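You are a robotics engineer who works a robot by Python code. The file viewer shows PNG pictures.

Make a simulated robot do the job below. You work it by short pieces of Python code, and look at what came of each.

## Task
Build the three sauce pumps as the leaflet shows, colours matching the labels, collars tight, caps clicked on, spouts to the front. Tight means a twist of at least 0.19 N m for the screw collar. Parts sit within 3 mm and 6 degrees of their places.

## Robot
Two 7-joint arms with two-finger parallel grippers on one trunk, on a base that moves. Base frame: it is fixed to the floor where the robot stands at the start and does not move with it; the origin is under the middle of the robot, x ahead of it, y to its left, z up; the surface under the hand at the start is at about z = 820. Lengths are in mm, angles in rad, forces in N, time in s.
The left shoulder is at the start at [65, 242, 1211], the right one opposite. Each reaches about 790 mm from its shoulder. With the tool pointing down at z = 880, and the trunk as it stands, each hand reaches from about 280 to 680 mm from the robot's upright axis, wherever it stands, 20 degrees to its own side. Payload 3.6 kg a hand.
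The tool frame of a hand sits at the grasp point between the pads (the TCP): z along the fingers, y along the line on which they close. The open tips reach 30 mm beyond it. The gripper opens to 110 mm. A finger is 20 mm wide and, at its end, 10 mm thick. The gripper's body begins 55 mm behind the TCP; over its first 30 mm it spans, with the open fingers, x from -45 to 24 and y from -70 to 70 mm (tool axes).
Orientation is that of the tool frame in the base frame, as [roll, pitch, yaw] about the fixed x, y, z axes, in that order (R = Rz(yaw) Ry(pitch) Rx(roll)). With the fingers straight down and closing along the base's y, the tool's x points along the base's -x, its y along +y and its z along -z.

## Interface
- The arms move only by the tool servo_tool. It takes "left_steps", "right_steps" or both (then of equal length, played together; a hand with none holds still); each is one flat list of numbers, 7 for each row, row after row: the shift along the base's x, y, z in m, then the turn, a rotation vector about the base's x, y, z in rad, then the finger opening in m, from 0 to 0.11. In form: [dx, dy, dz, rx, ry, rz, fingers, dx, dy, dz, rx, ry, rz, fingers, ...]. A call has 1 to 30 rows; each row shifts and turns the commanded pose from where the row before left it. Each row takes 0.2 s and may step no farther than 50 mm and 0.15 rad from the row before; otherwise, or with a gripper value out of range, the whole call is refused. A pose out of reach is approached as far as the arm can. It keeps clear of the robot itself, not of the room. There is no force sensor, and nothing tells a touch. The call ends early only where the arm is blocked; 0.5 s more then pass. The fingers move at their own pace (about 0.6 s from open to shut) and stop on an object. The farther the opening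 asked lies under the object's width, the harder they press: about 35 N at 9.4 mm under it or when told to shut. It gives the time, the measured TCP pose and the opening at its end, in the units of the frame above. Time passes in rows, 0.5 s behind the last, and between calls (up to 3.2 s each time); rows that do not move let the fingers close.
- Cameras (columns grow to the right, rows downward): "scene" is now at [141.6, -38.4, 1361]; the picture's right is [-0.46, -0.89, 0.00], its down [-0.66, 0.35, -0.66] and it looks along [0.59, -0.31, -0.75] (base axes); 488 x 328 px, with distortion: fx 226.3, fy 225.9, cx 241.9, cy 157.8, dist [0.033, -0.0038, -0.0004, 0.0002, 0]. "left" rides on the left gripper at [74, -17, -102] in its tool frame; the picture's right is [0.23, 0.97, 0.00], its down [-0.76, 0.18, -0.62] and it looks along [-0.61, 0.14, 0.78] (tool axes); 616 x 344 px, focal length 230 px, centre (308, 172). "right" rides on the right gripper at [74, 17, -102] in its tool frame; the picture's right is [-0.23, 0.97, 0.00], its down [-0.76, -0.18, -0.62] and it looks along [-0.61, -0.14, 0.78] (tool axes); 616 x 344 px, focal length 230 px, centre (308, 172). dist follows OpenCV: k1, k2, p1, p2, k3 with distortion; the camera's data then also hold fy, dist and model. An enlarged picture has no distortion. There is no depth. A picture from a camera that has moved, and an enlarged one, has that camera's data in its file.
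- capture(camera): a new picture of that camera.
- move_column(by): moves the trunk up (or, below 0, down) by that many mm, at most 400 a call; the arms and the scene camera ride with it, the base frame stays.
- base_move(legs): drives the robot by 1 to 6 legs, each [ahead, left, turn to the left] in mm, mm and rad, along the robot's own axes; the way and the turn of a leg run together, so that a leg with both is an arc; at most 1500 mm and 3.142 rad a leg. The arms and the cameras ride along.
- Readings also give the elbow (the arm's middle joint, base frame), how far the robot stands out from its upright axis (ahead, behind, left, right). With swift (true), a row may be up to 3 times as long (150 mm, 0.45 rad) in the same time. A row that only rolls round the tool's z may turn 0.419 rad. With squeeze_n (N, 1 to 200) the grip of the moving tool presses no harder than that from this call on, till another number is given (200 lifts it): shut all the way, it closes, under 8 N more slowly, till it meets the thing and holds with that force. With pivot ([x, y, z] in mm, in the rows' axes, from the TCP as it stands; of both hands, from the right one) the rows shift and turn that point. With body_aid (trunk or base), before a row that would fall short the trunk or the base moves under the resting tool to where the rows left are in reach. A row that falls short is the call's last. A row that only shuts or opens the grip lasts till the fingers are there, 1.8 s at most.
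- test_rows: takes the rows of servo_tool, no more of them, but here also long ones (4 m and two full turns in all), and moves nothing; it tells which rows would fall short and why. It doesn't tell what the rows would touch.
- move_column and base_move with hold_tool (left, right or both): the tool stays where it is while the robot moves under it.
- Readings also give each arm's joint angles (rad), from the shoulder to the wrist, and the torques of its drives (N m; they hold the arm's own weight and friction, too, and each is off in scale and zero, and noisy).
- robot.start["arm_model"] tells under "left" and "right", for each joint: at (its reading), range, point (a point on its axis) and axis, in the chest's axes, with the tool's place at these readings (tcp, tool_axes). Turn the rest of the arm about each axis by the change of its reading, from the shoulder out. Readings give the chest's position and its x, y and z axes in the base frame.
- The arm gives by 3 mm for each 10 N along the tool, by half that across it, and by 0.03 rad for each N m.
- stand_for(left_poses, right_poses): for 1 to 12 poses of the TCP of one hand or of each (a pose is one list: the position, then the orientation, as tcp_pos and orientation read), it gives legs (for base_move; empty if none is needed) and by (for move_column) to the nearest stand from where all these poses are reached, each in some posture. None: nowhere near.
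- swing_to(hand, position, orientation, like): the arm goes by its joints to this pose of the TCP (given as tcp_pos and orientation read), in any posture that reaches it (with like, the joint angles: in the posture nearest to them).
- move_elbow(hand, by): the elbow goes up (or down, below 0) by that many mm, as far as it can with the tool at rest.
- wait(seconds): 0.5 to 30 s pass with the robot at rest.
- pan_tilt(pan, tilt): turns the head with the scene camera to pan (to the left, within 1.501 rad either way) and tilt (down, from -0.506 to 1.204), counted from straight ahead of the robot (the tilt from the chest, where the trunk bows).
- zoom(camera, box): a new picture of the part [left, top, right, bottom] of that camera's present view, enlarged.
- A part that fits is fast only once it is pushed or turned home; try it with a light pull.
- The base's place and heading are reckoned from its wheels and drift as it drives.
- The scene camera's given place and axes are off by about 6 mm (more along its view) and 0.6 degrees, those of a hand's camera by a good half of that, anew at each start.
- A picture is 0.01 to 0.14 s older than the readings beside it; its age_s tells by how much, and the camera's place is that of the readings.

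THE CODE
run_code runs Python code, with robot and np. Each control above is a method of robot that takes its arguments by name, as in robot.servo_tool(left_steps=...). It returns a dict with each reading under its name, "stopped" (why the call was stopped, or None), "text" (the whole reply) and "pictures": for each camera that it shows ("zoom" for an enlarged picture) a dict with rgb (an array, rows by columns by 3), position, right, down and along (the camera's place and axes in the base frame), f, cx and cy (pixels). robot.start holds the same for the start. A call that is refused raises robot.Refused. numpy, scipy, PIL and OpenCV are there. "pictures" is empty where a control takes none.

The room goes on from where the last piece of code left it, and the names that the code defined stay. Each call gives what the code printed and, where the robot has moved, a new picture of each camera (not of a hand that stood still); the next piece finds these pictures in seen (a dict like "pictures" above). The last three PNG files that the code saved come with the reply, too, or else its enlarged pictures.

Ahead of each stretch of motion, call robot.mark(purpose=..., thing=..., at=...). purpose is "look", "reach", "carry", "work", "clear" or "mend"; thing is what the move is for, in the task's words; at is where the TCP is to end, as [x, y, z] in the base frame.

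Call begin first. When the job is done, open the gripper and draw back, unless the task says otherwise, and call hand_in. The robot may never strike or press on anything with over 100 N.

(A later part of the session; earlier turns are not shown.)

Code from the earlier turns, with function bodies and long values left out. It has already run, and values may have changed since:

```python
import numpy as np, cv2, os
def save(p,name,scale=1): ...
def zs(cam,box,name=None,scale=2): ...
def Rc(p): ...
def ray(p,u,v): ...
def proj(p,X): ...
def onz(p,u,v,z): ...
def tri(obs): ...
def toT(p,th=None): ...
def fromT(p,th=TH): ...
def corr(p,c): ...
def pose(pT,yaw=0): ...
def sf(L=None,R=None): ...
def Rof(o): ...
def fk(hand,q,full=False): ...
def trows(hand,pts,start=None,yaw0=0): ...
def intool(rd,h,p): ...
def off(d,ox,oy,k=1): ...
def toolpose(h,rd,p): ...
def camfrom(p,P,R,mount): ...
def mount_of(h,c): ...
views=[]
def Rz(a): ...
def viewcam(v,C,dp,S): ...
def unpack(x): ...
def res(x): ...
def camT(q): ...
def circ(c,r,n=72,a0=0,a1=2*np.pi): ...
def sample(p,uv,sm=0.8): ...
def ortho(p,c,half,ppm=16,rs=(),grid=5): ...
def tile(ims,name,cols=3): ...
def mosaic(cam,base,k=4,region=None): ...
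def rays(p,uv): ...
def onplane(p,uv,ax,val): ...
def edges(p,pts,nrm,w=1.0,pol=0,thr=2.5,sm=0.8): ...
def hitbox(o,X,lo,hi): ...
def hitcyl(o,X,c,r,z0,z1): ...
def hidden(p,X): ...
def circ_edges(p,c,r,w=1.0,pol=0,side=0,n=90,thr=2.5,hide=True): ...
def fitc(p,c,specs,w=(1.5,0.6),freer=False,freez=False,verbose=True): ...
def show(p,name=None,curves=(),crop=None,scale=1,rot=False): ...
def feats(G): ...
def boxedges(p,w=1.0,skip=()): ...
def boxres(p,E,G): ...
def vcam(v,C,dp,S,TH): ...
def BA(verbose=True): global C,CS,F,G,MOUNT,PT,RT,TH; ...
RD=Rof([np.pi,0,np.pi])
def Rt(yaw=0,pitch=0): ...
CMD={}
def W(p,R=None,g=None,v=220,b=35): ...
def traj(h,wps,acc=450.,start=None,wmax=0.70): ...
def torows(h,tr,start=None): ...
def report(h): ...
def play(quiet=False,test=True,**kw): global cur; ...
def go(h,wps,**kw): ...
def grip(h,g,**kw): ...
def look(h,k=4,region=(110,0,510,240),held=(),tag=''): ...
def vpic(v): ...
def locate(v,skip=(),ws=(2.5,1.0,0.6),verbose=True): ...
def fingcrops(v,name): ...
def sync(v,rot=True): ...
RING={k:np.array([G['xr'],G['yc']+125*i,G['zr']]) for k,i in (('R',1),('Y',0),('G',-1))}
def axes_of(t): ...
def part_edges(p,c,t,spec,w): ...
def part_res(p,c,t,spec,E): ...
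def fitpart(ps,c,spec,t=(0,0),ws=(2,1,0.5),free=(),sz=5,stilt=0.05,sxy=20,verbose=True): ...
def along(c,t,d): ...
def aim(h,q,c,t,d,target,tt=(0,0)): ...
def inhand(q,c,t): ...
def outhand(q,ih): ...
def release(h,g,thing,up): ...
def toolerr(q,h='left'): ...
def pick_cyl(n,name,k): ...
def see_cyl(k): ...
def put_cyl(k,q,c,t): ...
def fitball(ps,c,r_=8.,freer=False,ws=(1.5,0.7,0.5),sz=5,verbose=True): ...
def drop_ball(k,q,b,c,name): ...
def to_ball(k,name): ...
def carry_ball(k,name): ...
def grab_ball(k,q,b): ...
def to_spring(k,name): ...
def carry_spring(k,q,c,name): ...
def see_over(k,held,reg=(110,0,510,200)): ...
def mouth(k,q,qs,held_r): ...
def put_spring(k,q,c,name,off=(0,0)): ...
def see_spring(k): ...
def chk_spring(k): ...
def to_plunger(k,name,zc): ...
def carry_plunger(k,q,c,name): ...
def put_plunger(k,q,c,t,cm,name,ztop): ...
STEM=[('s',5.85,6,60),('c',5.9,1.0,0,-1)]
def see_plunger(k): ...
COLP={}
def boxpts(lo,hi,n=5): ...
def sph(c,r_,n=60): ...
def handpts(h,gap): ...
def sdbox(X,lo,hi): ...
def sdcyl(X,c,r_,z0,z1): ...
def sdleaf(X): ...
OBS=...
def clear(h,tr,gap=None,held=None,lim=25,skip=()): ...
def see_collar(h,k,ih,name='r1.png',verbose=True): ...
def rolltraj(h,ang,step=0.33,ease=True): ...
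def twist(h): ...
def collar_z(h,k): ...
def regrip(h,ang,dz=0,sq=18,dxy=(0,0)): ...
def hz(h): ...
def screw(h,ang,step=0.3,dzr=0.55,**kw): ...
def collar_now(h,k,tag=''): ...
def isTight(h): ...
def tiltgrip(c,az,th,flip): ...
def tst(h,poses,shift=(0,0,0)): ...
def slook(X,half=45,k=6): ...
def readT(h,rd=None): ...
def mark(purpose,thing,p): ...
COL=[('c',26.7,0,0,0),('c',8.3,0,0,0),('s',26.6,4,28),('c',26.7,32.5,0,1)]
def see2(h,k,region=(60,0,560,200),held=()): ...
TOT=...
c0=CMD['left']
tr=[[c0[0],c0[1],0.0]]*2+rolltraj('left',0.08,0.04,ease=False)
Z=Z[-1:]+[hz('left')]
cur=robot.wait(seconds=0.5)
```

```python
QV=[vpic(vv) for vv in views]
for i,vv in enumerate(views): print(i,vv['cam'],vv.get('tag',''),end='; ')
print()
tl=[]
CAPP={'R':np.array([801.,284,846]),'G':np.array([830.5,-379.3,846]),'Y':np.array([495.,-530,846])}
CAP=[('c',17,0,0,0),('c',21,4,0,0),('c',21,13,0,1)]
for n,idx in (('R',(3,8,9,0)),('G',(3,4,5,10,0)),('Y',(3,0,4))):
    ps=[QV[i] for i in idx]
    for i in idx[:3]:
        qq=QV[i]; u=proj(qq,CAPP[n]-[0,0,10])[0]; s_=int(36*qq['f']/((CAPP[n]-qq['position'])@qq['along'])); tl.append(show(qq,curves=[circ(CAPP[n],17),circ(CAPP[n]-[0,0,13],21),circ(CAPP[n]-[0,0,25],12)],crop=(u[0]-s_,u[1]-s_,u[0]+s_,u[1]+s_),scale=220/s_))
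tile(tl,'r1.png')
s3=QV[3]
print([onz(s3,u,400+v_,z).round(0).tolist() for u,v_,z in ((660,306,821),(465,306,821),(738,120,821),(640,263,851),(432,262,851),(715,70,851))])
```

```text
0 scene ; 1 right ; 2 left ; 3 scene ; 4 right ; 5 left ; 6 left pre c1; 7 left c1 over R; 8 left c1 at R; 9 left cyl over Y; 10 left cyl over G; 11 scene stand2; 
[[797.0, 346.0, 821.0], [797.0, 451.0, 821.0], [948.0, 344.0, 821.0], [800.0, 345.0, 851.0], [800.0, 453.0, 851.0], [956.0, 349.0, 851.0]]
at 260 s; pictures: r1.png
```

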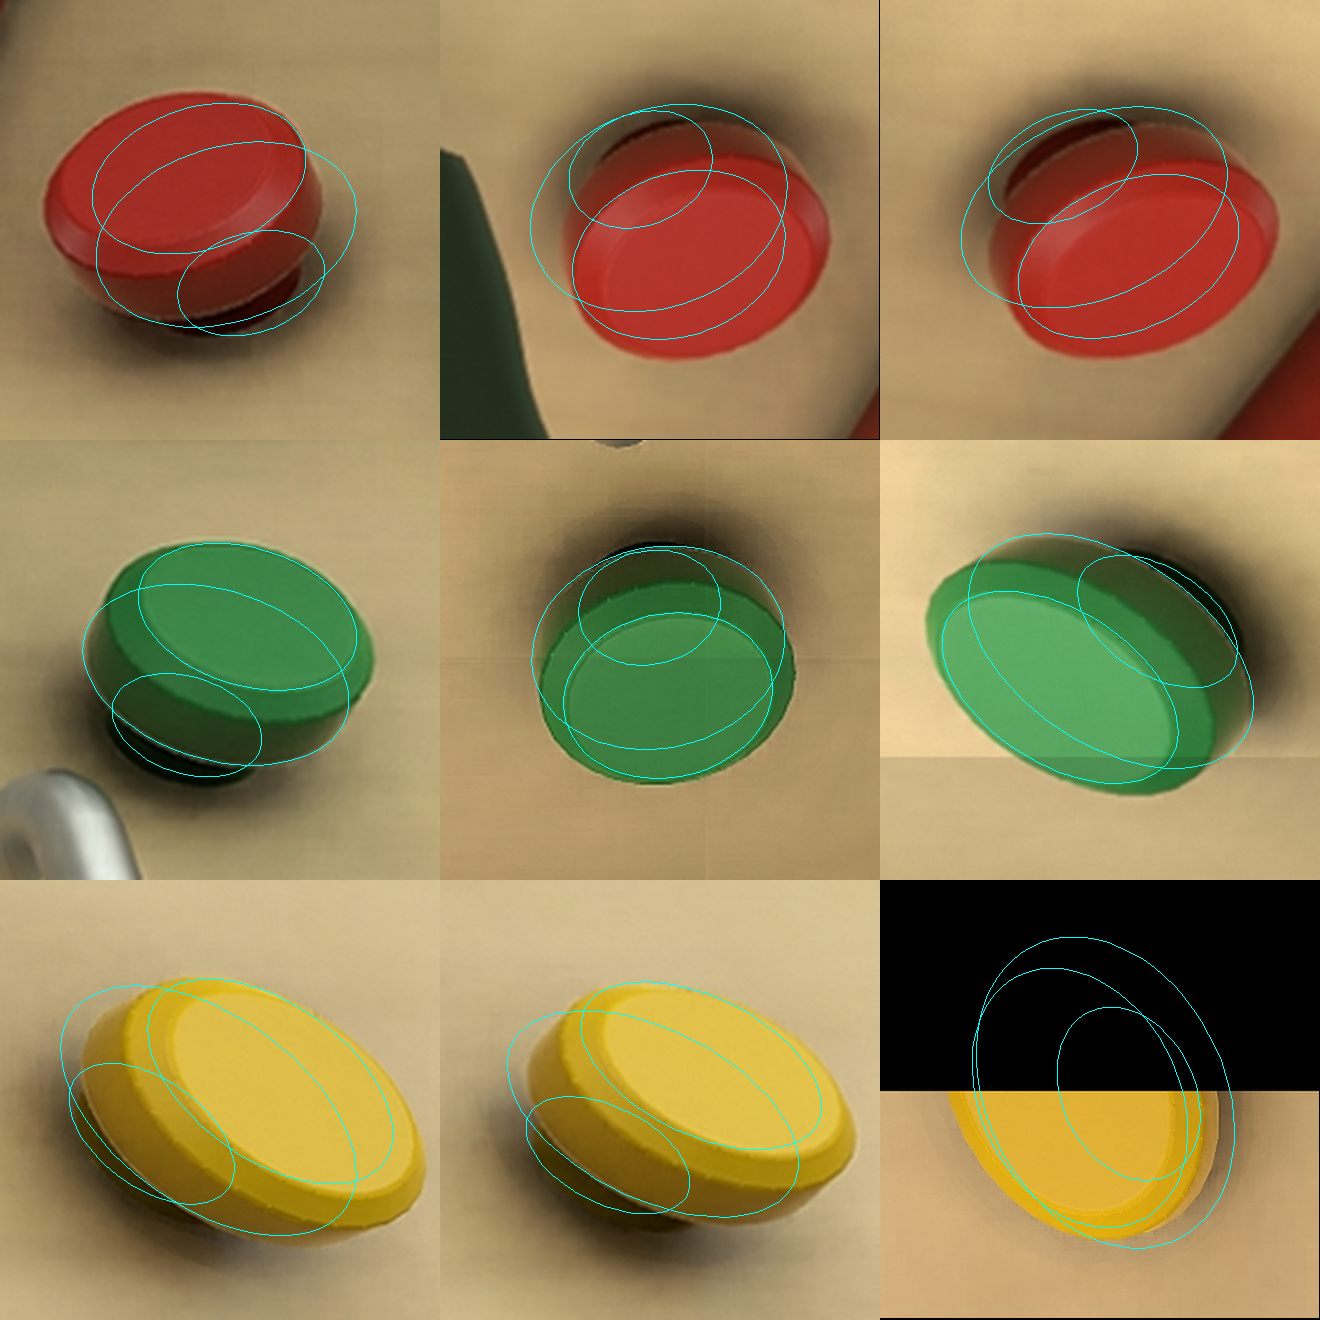

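```python
CAP=[('c',21,3.5,0,0),('c',21,13.3,0,1),('c',17.3,0,0,1)]
c,t,spc=fitpart([QV[i] for i in (3,4,5,0)],CAPP['G'],CAP,stilt=0.002,sz=0.5,free=[(0,1),(0,2),(1,1),(1,2),(2,1)],ws=(1.2,0.8,0.5)); CAPP['G']=c; CAP=[tuple(x) for x in spc]
CAPP['R'],_,_=fitpart([QV[i] for i in (3,8,9,0)],[803,288.5,c[2]],CAP,stilt=0.002,sz=0.5,ws=(2,1,0.5))
CAPP['Y'],_,_=fitpart([QV[i] for i in (3,0)],[494.5,-533.5,c[2]],CAP,stilt=0.002,sz=0.3,ws=(2,1,0.5))
OBS['tray']=lambda X:sdbox(X,[794,339,821],[960,458,853]); OBS['colR']=lambda X:sdcyl(X,RING['R'],27,943,980)
OBS['capG']=lambda X:sdcyl(X,CAPP['G'],21,821,847)
print((CMD['left'][1]*RD.inv()).as_rotvec())
for az in (0,0.15,0.3):
    for th in (0.45,0.55):
        g,R,d=tiltgrip(COLP['colR'],az,th,True)
        print('R',az,th,g,tst('right',[((750,-420,1130),Rt(1.5,0)),(g-60*d+[0,0,20],R),(g,R),(g+[-10,0,40],R)])); clear('right',[[g,R,0.076]],lim=35)
```

```text
part top [ 830.01 -379.09  845.9 ] tilt [ 0.23 -0.03] free [20.82  2.29 19.87 13.62 16.34] n [[30, 9, 10], [56, 24, 22], [44, 30, 13], [17, 11, 5]] med [0.14, 0.19, 0.18, 0.14] sd [0.17 0.1  0.34 1.96 1.97]
  part top [802.87 289.57 845.58] tilt [-0.34  0.39] free [] n [[39, 5, 5], [24, 9, 5], [37, 12, 9], [26, 4, 3]] med [0.16, 0.19, 0.23, 0.12] sd [0.22 0.23 0.31 1.95 1.95]
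  part top [ 492.77 -531.54  845.9 ] tilt [0.05 0.04] free [] n [[48, 14, 12], [28, 10, 9]] med [0.15, 0.1] sd [0.19 0.33 0.29 1.97 1.98]
[-0.    0.    1.05]
R 0 0.45 [ 929.19 -413.36  859.71] every row is in reach
  clearance 1 rows {('fing', 'table'): (7.3, 0), ('body', 'leaf'): (27.4, 0)}
R 0 0.55 [ 927.61 -413.36  858.85] every row is in reach
  clearance 1 rows {('fing', 'table'): (7.0, 0), ('body', 'leaf'): (27.4, 0)}
R 0.15 0.45 [ 929.28 -414.53  859.71] every row is in reach
  clearance 1 rows {('fing', 'table'): (7.3, 0), ('body', 'leaf'): (31.9, 0)}
R 0.15 0.55 [ 927.72 -414.77  858.85] every row is in reach
  clearance 1 rows {('fing', 'table'): (7.0, 0), ('body', 'leaf'): (32.9, 0)}
R 0.3 0.45 [ 929.54 -415.68  859.71] right hand would fall short: row 3, 4 (row 3: joint 7 at its end (1 is at the shoulder); short by 56.0 mm and 0.0 rad; another posture of the arm reaches the last pose; with body_aid the robot looks for a place from which the rows are in reach)
  clearance 1 rows {('fing', 'table'): (7.3, 0)}
R 0.3 0.55 [ 928.03 -416.14  858.85] right hand would fall short: row 3, 4 (row 3: joint 7 at its end (1 is at the shoulder); short by 58.0 mm and 0.0 rad; another posture of the arm reaches the last pose; with body_aid the robot looks for a place from which the rows are in reach)
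  clearance 1 rows {('fing', 'table'): (7.0, 0)}
at 260 s; pictures: scene
```

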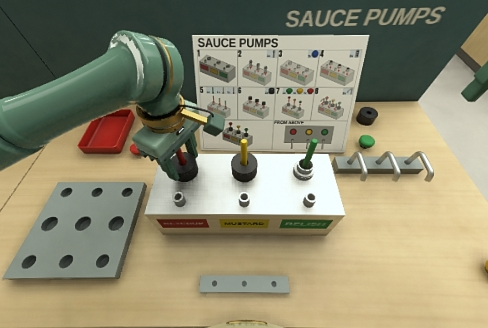

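```python
mark('clear','ketchup collar',CMD['left'][0]+[0,0,100]); grip('left',0.070,quiet=True)
P=CMD['left'][0].copy(); preL=CAPP['R']+[0,-2,62]
wps=[W([P[0],P[1],1108],Rt(-4.9),b=25),W([790,280,1060],Rt(-3.75),0.062,b=50),W(preL+[0,0,30],Rt(-3.5),b=15),W(preL)]
tr=traj('left',wps); clear('left',tr,skip=('colR',))
mark('reach','red cap (wait above it)',preL)
play(left=tr)
gR,RR,dR_=tiltgrip(COLP['colR'],0.0,0.48,True); pre=gR-45*dR_+[0,0,8]
wps=[W([760,-420,1130],Rt(1.6,0),0.076,b=40),W(gR-130*dR_+[0,0,30],Rt(2.9,-0.4),b=30),W(gR-80*dR_+[0,0,15],RR,b=15),W(pre)]
tr=traj('right',wps); clear('right',tr,lim=35)
mark('reach','third collar',gR)
play(right=tr)
v=look('right',region=(154,0,462,170),tag='pre collar'); q=vpic(v); print(toolerr(q,'right'))
c,t,_=fitpart([q],COLP['colR'],COL,stilt=0.002,sz=0.7,ws=(3,2,1,0.6)); show(q,'r1.png')
```

```text
clearance 17 rows {('fing', 'stemR'): (13.3, 0), ('fing', 'sockR'): (18.1, 0), ('body', 'stemR'): (14.6, 0)}
left t=265.4 at [802.19 290.65 906.7 ] err [-0.68  3.08 -0.88] rot [-4. -4. -1.] gap 61.7 q [ 1.26  0.73 -1.21  1.29  1.84 -1.86 -2.4 ] tq [15.41  4.07  6.71  0.43 -0.1  -0.14  0.12]
  clearance 27 rows {('body', 'leaf'): (28.2, 26)}
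right t=271.9 at [ 906.48 -413.62  909.9 ] err [-1.44 -0.26  2.52] rot [ 1.  1. -0.] gap 75.7 q [ 1.06  0.65 -0.73  1.05  1.25 -1.39 -2.57] tq [16.05  5.28  5.34  3.73  0.    0.33 -0.05]
(array([-1.01, -0.69,  2.28]), array([ 0.,  0., -0.]))
code26:12: RuntimeWarning: invalid value encountered in sqrt
  _,r_,d0,d1=f[:4]; vv=p['position']-c; vv=vv-e3*(vv@e3); D=np.linalg.norm(vv); vv/=D; u=np.cross(e3,vv); ca=r_/D; sa=np.sqrt(1-ca*ca)
  part top [ 936.31 -412.77  853.14] tilt [-0.41  0.42] free [] n [[80, 80, 0, 5]] med [0.25] sd [0.03 0.04 0.2  1.97 1.97]
at 272 s; pictures: scene, right, left, r1.png
```

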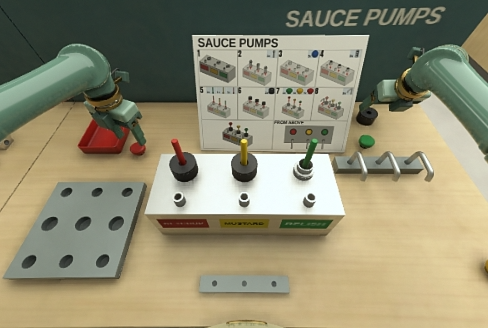

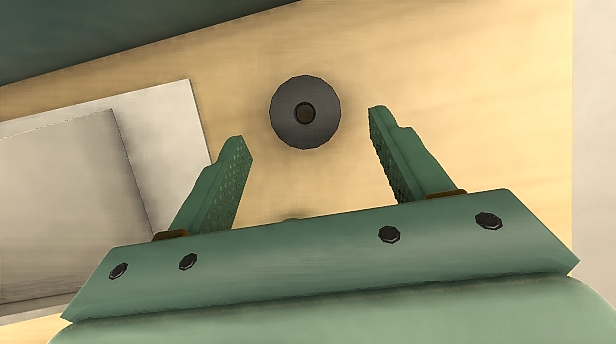

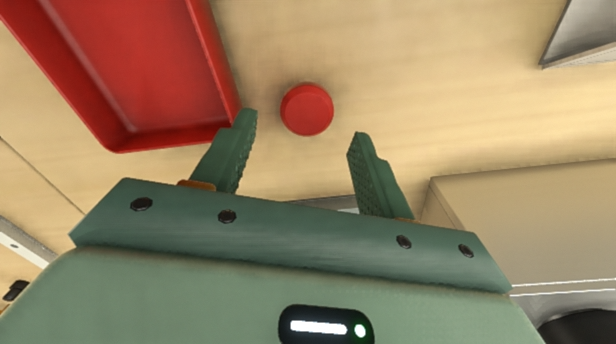

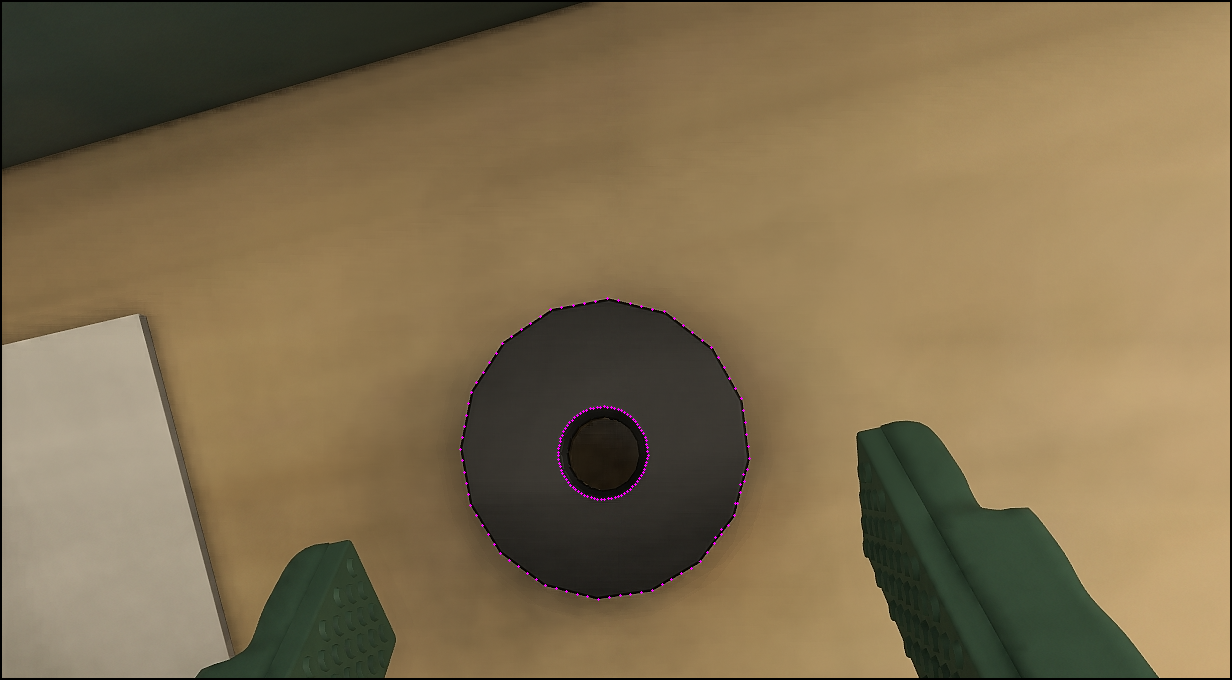

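```python
import warnings; warnings.filterwarnings('ignore')
gt,_,_=tiltgrip(c,0.0,0.48,True); g=CMD['right'][0]+(gt-q['tool'][0]); print(g)
ihp=RR.inv().apply(c-gt); print(ihp)
Rp=Rt(np.pi+0.8,-0.48); T=np.array([653.7,-145.55,1046.3]); Pp=T+[0,0,32.5+14]-Rp.apply(ihp)
HC=np.array([ihp+RR.inv().apply(x) for x in np.r_[circ([0,0,0],27,16),circ([0,0,-32.5],27,16),[[0,0,-32.5]]]])
wps=[W(g+[-12,0,45],b=25),W([770,-395,1100],Rt(np.pi+0.25,-0.48),b=70),W(Pp+[5,-12,10],Rp,b=8),W(Pp)]
tr=traj('right',wps,start=[g,RR,0.0]); clear('right',tr,gap=53,held=HC,skip=('table',))
tx=tst('right',[(g,RR)]+[(x[0],x[1]) for x in tr]+[(Pp-[0,0,110],Rp)]); print(tx); assert 'every row' in tx
go('right',[W(g,v=70)],quiet=True); grip('right',0.0,squeeze_n=200); assert 49<cur['right_finger_gap']<55
mark('carry','third collar onto the relish pump',Pp-[0,0,107])
play(right=tr)
v,q,qs=see2('right','G')
c,t,_=fitpart([q,qs],q['tool'][0]+q['tool'][1]@ihp,COL,stilt=0.03,sz=2,ws=(3,2,1,0.6))
cs,ts,_=fitpart([qs],T,STEM,sz=0.3,sxy=0.5,stilt=0.005,ws=(1.5,1,0.5)); print(along(c,t,5)-cs)
show(q,'r1.png',scale=0.85); show(qs,'r2.png')
```

```text
[ 929.01 -412.09  857.19]
[ 4.45 -0.    9.45]
  clearance 15 rows {('held', 'stemG'): (13.3, 14)}
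every row is in reach
right t=274.3 at [ 928.77 -414.09  857.8 ] err [-0.24 -2.    0.61] rot [ 1.  4. -3.] gap 52.7 q [ 1.11  0.5  -0.74  0.7   1.18 -1.18 -2.79] tq [17.5   3.84  3.78  4.54 -0.02  0.37  0.  ]
right t=277.8 at [ 647.15 -153.04 1101.  ] err [-0.76 -1.52  1.87] rot [-5. -2.  1.] gap 52.7 q [ 1.32  0.78 -0.9   2.34  2.03 -2.04 -1.85] tq [12.18  1.78  5.57  0.08 -0.39  0.16 -0.01]
  located: dp [-0.15  0.23 -0.07] [-0.47 -0.82  1.11] n 173 med 0.31 tool [ 647.16 -153.21 1101.54]
  located: dp [-0.15  0.34  0.16] [-0.52 -0.11 -0.02] n 405 med 0.08 tool 
  tool err [-0.75 -1.7   2.41] [-4.13 -2.79  2.05]
  part top [ 652.67 -147.79 1096.65] tilt [ 7.18 15.6 ] free [] n [[64, 80, 0, 0], [23, 0, 24, 14]] med [0.44, 0.23] sd [0.03 0.03 0.1  5.19 6.31]
  part top [ 653.68 -145.49 1046.3 ] tilt [ 1.02 -0.29] free [] n [[41, 0]] med [0.21] sd [0.45 0.26 0.3  4.1  4.81]
[-1.08 -2.27 45.35]
at 278 s; pictures: scene, right, r1.png, r2.png
```

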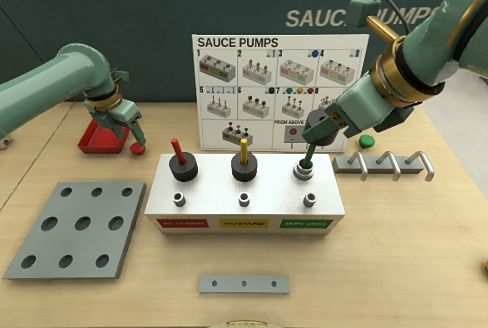

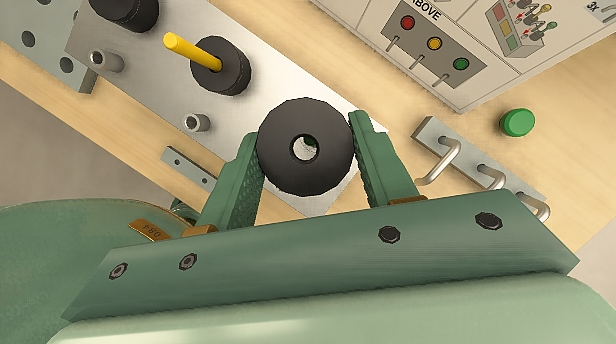

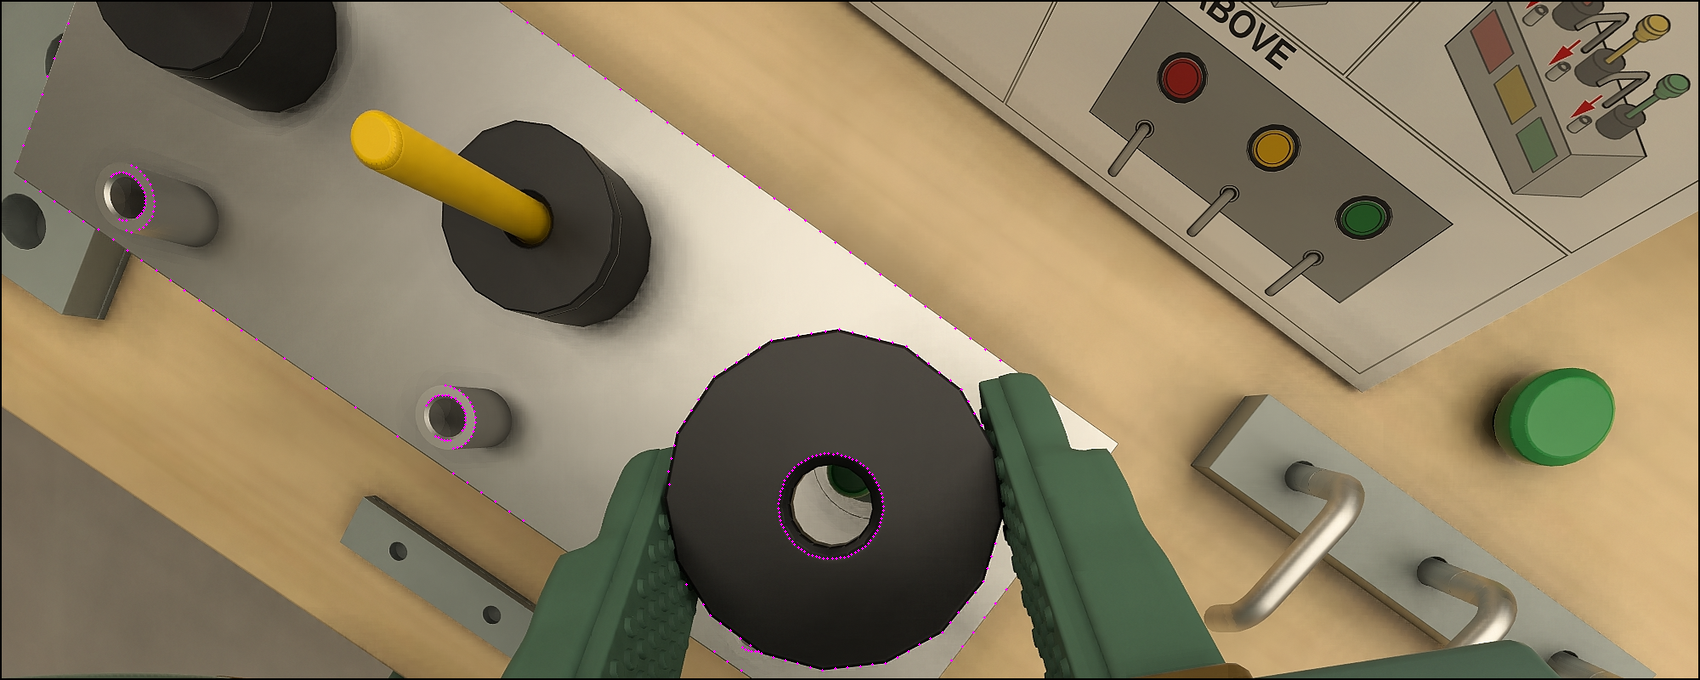

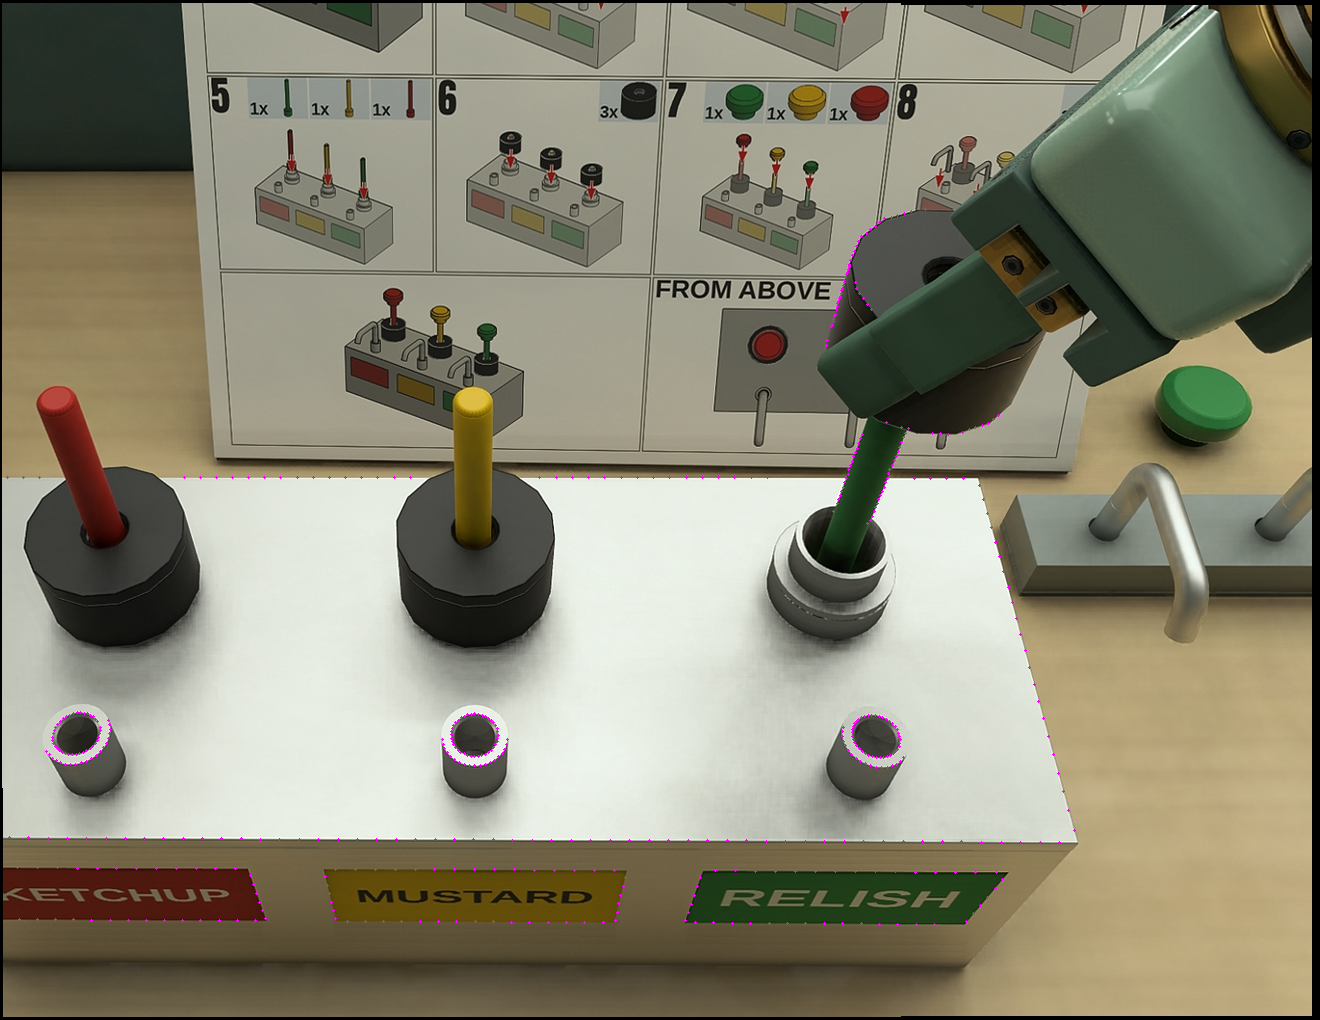

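```python
views.append(v); vR1=v; qR1,qsR1=q,qs
c,t,_=fitpart([q,qs],c,COL,stilt=0.004,sz=2,ws=(1,0.6))
IHC=inhand(q,c,t); print(IHC)
P,R=aim('right',q,c,t*0,3,np.r_[cs[:2],1046.3])
go('right',[W(P+[0,0,22],R,v=60,b=3),W(P+[0,0,5],v=45,b=2),W(P+[0,0,-14],v=22)])
v,q,qs=see2('right','G')
c,t=outhand(q,IHC); print(c)
c,t,_=fitpart([q,qs],c,COL,t=t,stilt=0.01,sz=1,ws=(1.5,1,0.6)); print(c-RING['G']*[1,1,0])
show(q,'r1.png',scale=0.85); show(qs,'r2.png',crop=(600,200,1300,750),scale=1.5)
```

```text
part top [ 652.65 -147.79 1096.65] tilt [1.11 2.72] free [] n [[64, 80, 0, 0], [23, 0, 24, 14]] med [0.51, 0.28] sd [0.03 0.03 0.1  3.16 3.38]
(array([4.59, 0.15, 7.89]), array([ 0.46,  0.01, -0.89]))
right t=279.9 at [ 649.85 -149.7  1039.8 ] err [ 0.92 -0.49  2.02] rot [-5. -2.  1.] gap 52.7 q [ 1.1   0.77 -0.91  2.36  1.78 -1.96 -1.96] tq [11.23  2.9   5.91  1.55 -0.25  0.19 -0.01]
  located: dp [-0.97 -0.33 -0.22] [-0.59 -0.66  0.42] n 97 med 0.45 tool [ 649.51 -150.53 1039.49]
  located: dp [-0.1   0.33  0.15] [-0.45 -0.12  0.07] n 395 med 0.07 tool 
  tool err [ 0.57 -1.32  1.71] [-4.66 -3.27  1.32]
[ 655.   -145.12 1034.6 ]
  part top [ 655.07 -145.15 1034.54] tilt [9.52 4.24] free [] n [[63, 71, 0, 0], [21, 0, 25, 4]] med [0.75, 0.38] sd [0.03 0.03 0.13 5.23 6.03]
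[   1.81    0.61 1034.54]
at 280 s; pictures: scene, right, r1.png, r2.png
```

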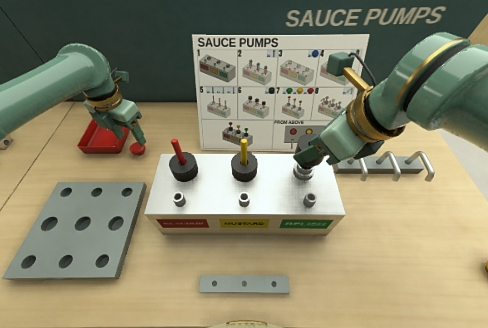

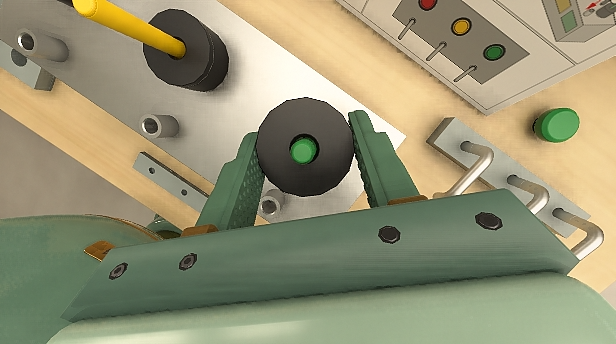

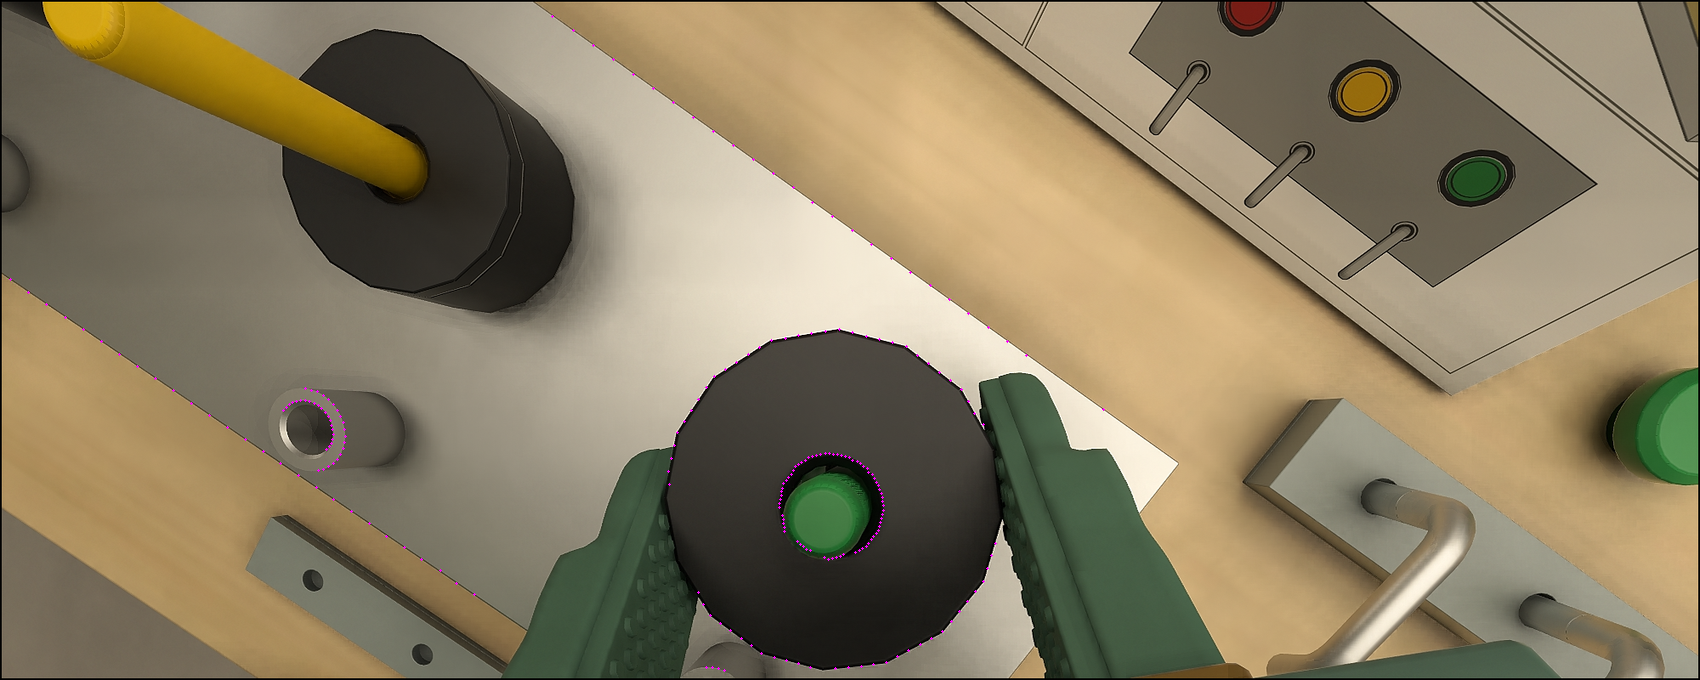

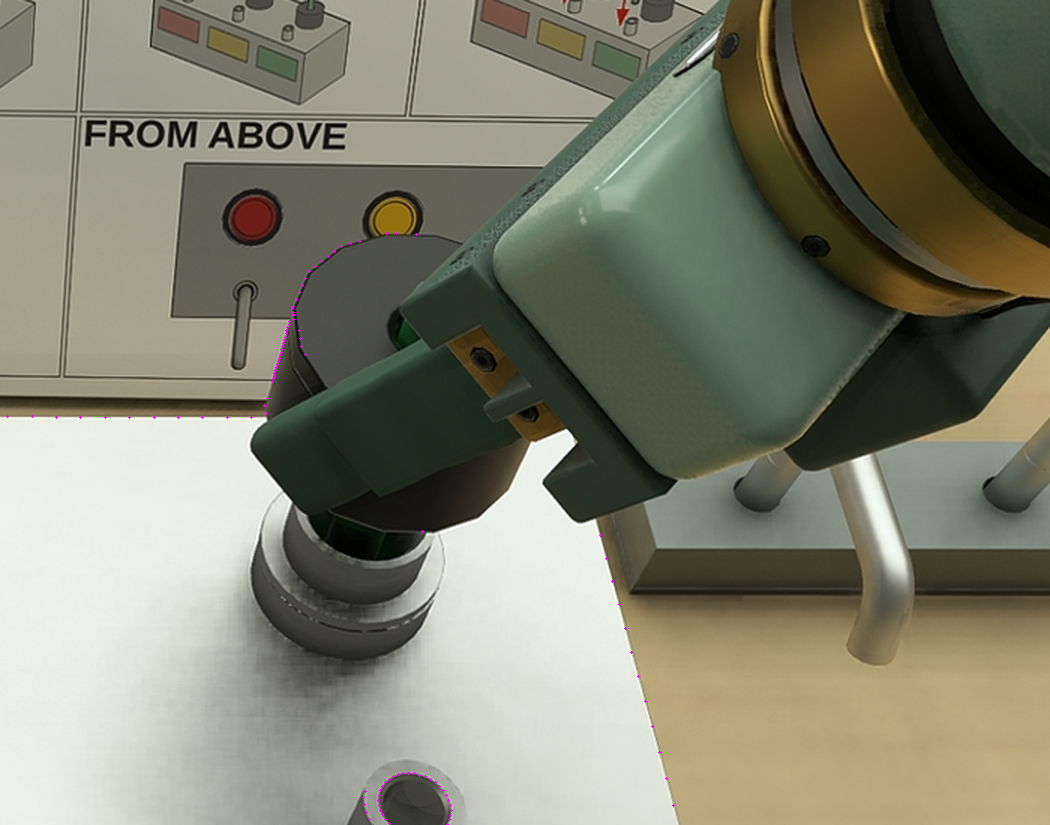

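```python
P,R=aim('right',q,c,t*0,30,np.array([653.4,-145.7,986.5-30]))
go('right',[W(P+[0,0,14],R,v=60,b=3),W(P+[0,0,-2.2],v=20)])
v,q,qs=see2('right','G')
c,t=outhand(q,IHC)
c,t,_=fitpart([q,qs],c,COL,t=t,stilt=0.01,sz=1,ws=(1.5,1,0.6)); print(c-RING['G']*[1,1,0])
show(q,'r1.png',scale=0.85); show(qs,'r2.png',crop=(600,200,1300,750),scale=1.5)
Pv=np.array([653.3,-145.8,1003.3])
for yw in (4.4,4.7,5.0,5.3):
    print(yw,tst('right',[(Pv,Rt(3.9)),(Pv,Rt(yw))]))
for yw in (-1.1,-1.4,-1.7):
    print(yw,tst('right',[(Pv,Rt(3.9)),(Pv,Rt(4.7)),(Pv,Rt(2)),(Pv,Rt(0)),(Pv,Rt(yw))]))
```

```text
right t=281.9 at [ 647.49 -151.04  991.6 ] err [ 0.22 -1.28  4.06] rot [-2. -2. -2.] gap 52.7 q [ 0.92  0.77 -0.9   2.34  1.58 -1.89 -2.07] tq [ 8.07  1.83  3.01  1.94  0.5   0.36 -0.08]
  located: dp [ 0.01 -0.08  0.28] [ 0.12 -0.53  0.89] n 75 med 0.19 tool [ 647.95 -151.58  991.77]
  located: dp [-0.13  0.16  0.22] [-0.24 -0.09  0.06] n 391 med 0.07 tool 
  tool err [ 0.68 -1.82  4.22] [-2.25 -2.66 -0.45]
  part top [ 653.54 -146.2   986.91] tilt [13.32  2.98] free [] n [[64, 59, 0, 0], [20, 0, 21, 3]] med [0.7, 0.56] sd [0.04 0.03 0.14 5.48 6.26]
[  0.28  -0.43 986.91]
4.4 every row is in reach
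4.7 every row is in reach
5.0 every row is in reach
5.3 every row is in reach
-1.1 every row is in reach
-1.4 every row is in reach
-1.7 every row is in reach
at 282 s; pictures: scene, right, r1.png, r2.png
```

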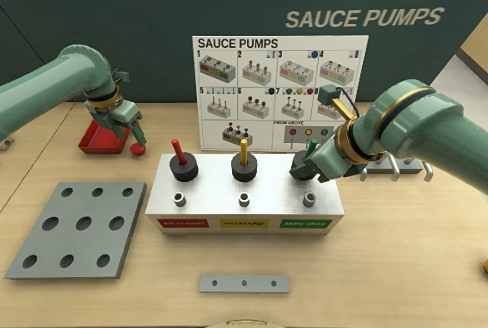

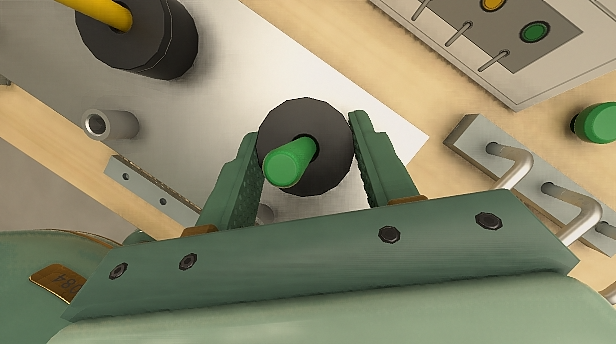

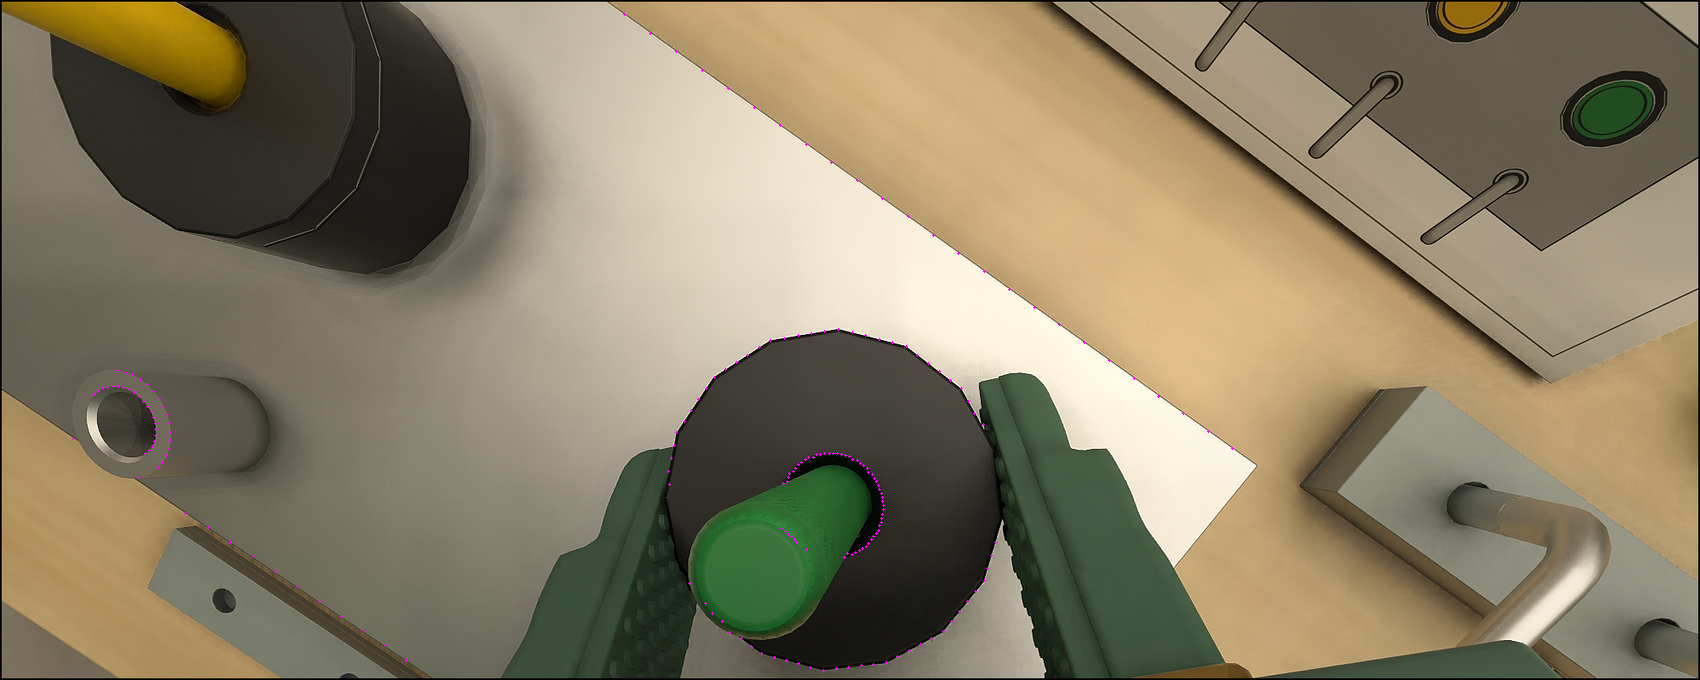

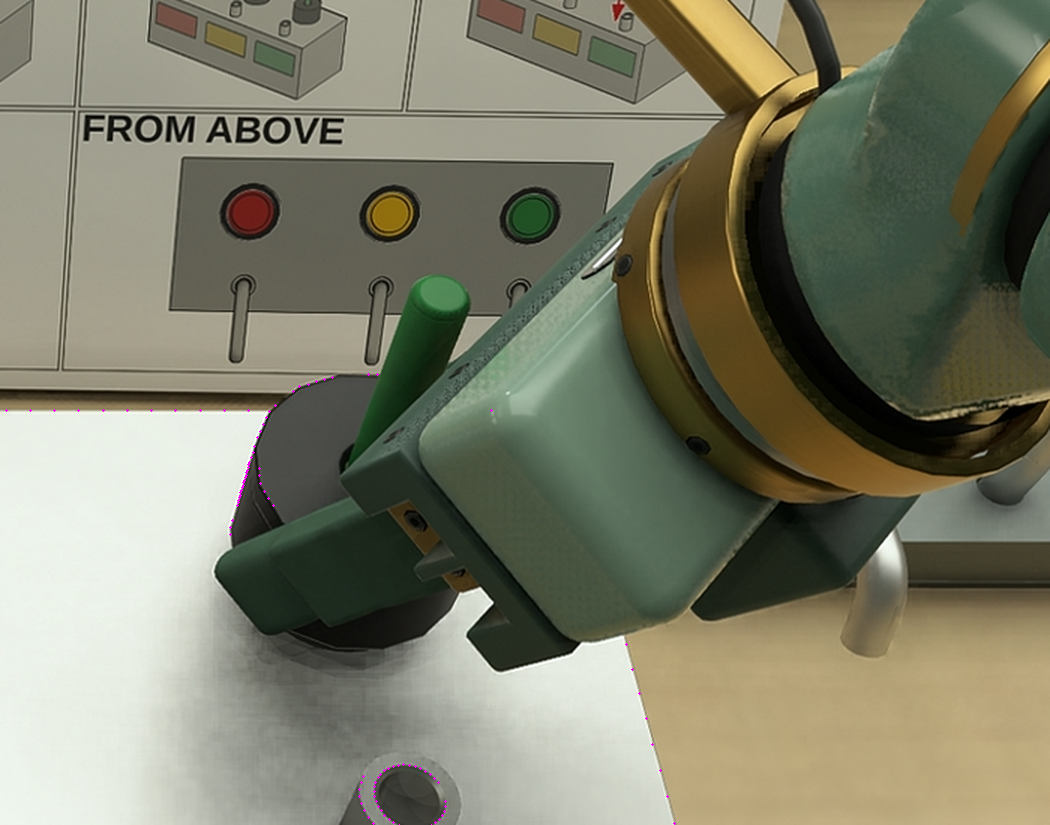

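```python
OBS['colG']=lambda X:sdcyl(X,RING['G'],27,943,987)
Pv=np.array([652.8,-144.4,1001.5])
mark('reach','relish collar, upright grip for screwing',Pv); grip('right',0.074,quiet=True)
wps=[W(Pv+[0,0,2],Rt(4.4,0.0),b=1),W(Pv,Rt(5.05))]
tr=traj('right',wps,wmax=0.73); clear('right',tr,lim=14)
play(right=tr)
v=look('right',k=3,region=(205,40,411,180),tag='pre grip'); q=vpic(v)
c,t,_=fitpart([q],np.r_[RING['G'][:2],987],COL,stilt=0.005,sz=1); ih=inhand(q,c,t); print(ih,c-q['tool'][0]); show(q,'r1.png',scale=1.5)
```

```text
clearance 12 rows {('fing', 'box'): (13.7, 0), ('fing', 'colG'): (8.2, 2), ('body', 'stemG'): (4.3, 1), ('fing', 'sockG'): (10.7, 9)}
right t=285.1 at [ 652.39 -146.22 1004.  ] err [-0.41 -1.82  2.5 ] rot [1. 4. 3.] gap 73.5 q [ 1.26  0.55 -1.12  2.03  2.29 -2.47 -2.73] tq [12.95  0.09  6.73  1.25  0.12  0.01 -0.04]
  part top [ 653.69 -146.35  988.02] tilt [ 4.85 -4.8 ] free [] n [[53, 59, 28, 27]] med [0.58] sd [0.03 0.07 0.13 2.34 2.03]
(array([ 0.04,  0.32, 16.08]), array([-0.  , -0.01, -1.  ])) [  0.22   0.17 -16.08]
at 285 s; pictures: scene, right, r1.png
```

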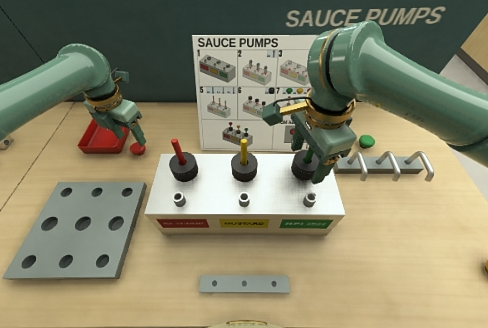

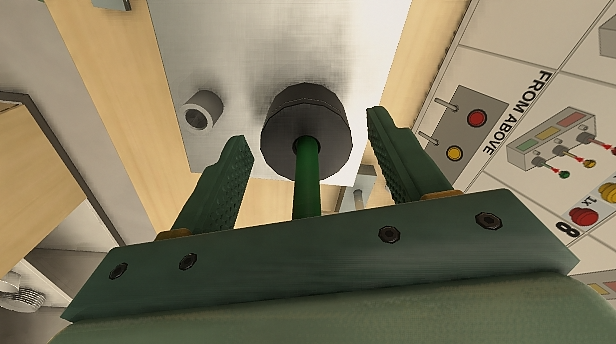

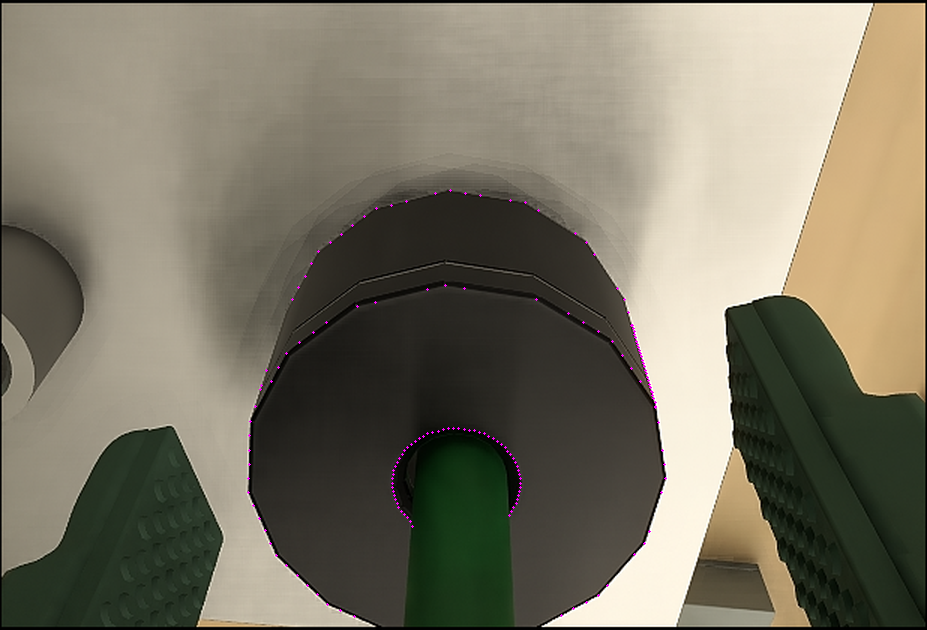

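```python
grip('right',0.0,squeeze_n=25)
mark('work','screw the relish collar tight',CMD['right'][0]-[0,0,6])
Z=[hz('right')]; TOT=0
screw('right',6.28,step=0.38,dzr=0.5); TOT+=6.28; T7R=cur['right_joint torques'][6]
regrip('right',6.45,dz=0.8,sq=25)
screw('right',6.45,step=0.38,dzr=0.42); TOT+=6.45; T7R=(T7R+cur['right_joint torques'][6])/2; Z.append(hz('right'))
q,c,t=collar_now('right','G')
assert 981<c[2]<984
regrip('right',6.45,dz=1.0,sq=28); Z.append(hz('right'))
screw('right',5.6,step=0.38,dzr=0.42); TOT+=5.6; Z.append(hz('right'))
report('right'); print(TOT,T7R)
tile(Z,'r2.png',2)
```

```text
right t=286.0 at [ 652.47 -146.41 1004.3 ] err [-0.33 -2.01  2.8 ] rot [ 2. -1.  3.] gap 52.4 q [ 1.26  0.55 -1.12  2.03  2.28 -2.47 -2.73] tq [14.51 -0.08  6.66  1.06 -0.25 -0.12  0.03]
  lag -0.007 rad tq7 0.0 q7 2.979 z 1001.1999999999999 dz 2.8 gap 52.3
right t=296.1 at [ 652.72 -145.97 1001.6 ] err [-0.08 -1.57  2.44] rot [ 2.  3. -0.] gap 52.5 q [ 1.23  0.55 -1.09  2.03  2.29 -2.5  -2.89] tq [12.32  0.42  5.54  1.93  0.39  0.29 -0.03]
  lag -0.003 rad tq7 -0.01 q7 2.981 z 998.1999999999999 dz 1.7 gap 52.5
  located: dp [-0.96  0.37  0.61] [ 0.79 -0.    0.19] n 71 med 0.36 tool [ 653.62 -146.26  998.92]
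  part top [ 653.5  -145.68  982.09] tilt [5.61 8.48] free [] n [[47, 58, 25, 34], [22, 50, 25, 21]] med [0.47, 0.26] sd [0.03 0.06 0.1  2.19 1.9 ]
 in hand (array([ 0.56,  0.12, 16.83]), array([-0.01,  0.  , -1.  ]))
right t=305.5 at [ 653.05 -145.72  997.7 ] err [ 0.25 -1.32  0.25] rot [ 1.  4. -1.] gap 53.1 q [ 1.24  0.55 -1.11  2.03  2.27 -2.48 -2.9 ] tq [13.    0.96  6.72  2.01  0.1   0.24 -0.01]
  lag -0.003 rad tq7 0.03 q7 2.204 z 995.4999999999999 dz 0.4 gap 53.0
right t=309.1 at [ 652.94 -145.99  995.5 ] err [ 0.14 -1.59  0.4 ] rot [-3. -1. -3.] gap 53.0 q [ 1.99  0.56 -1.99  2.03  2.11 -1.46  2.2 ] tq [13.49 -0.43  5.94 -1.03 -0.11  0.22  0.03]
18.33 -0.005
at 309 s; pictures: scene, right, r1.png, r2.png
```

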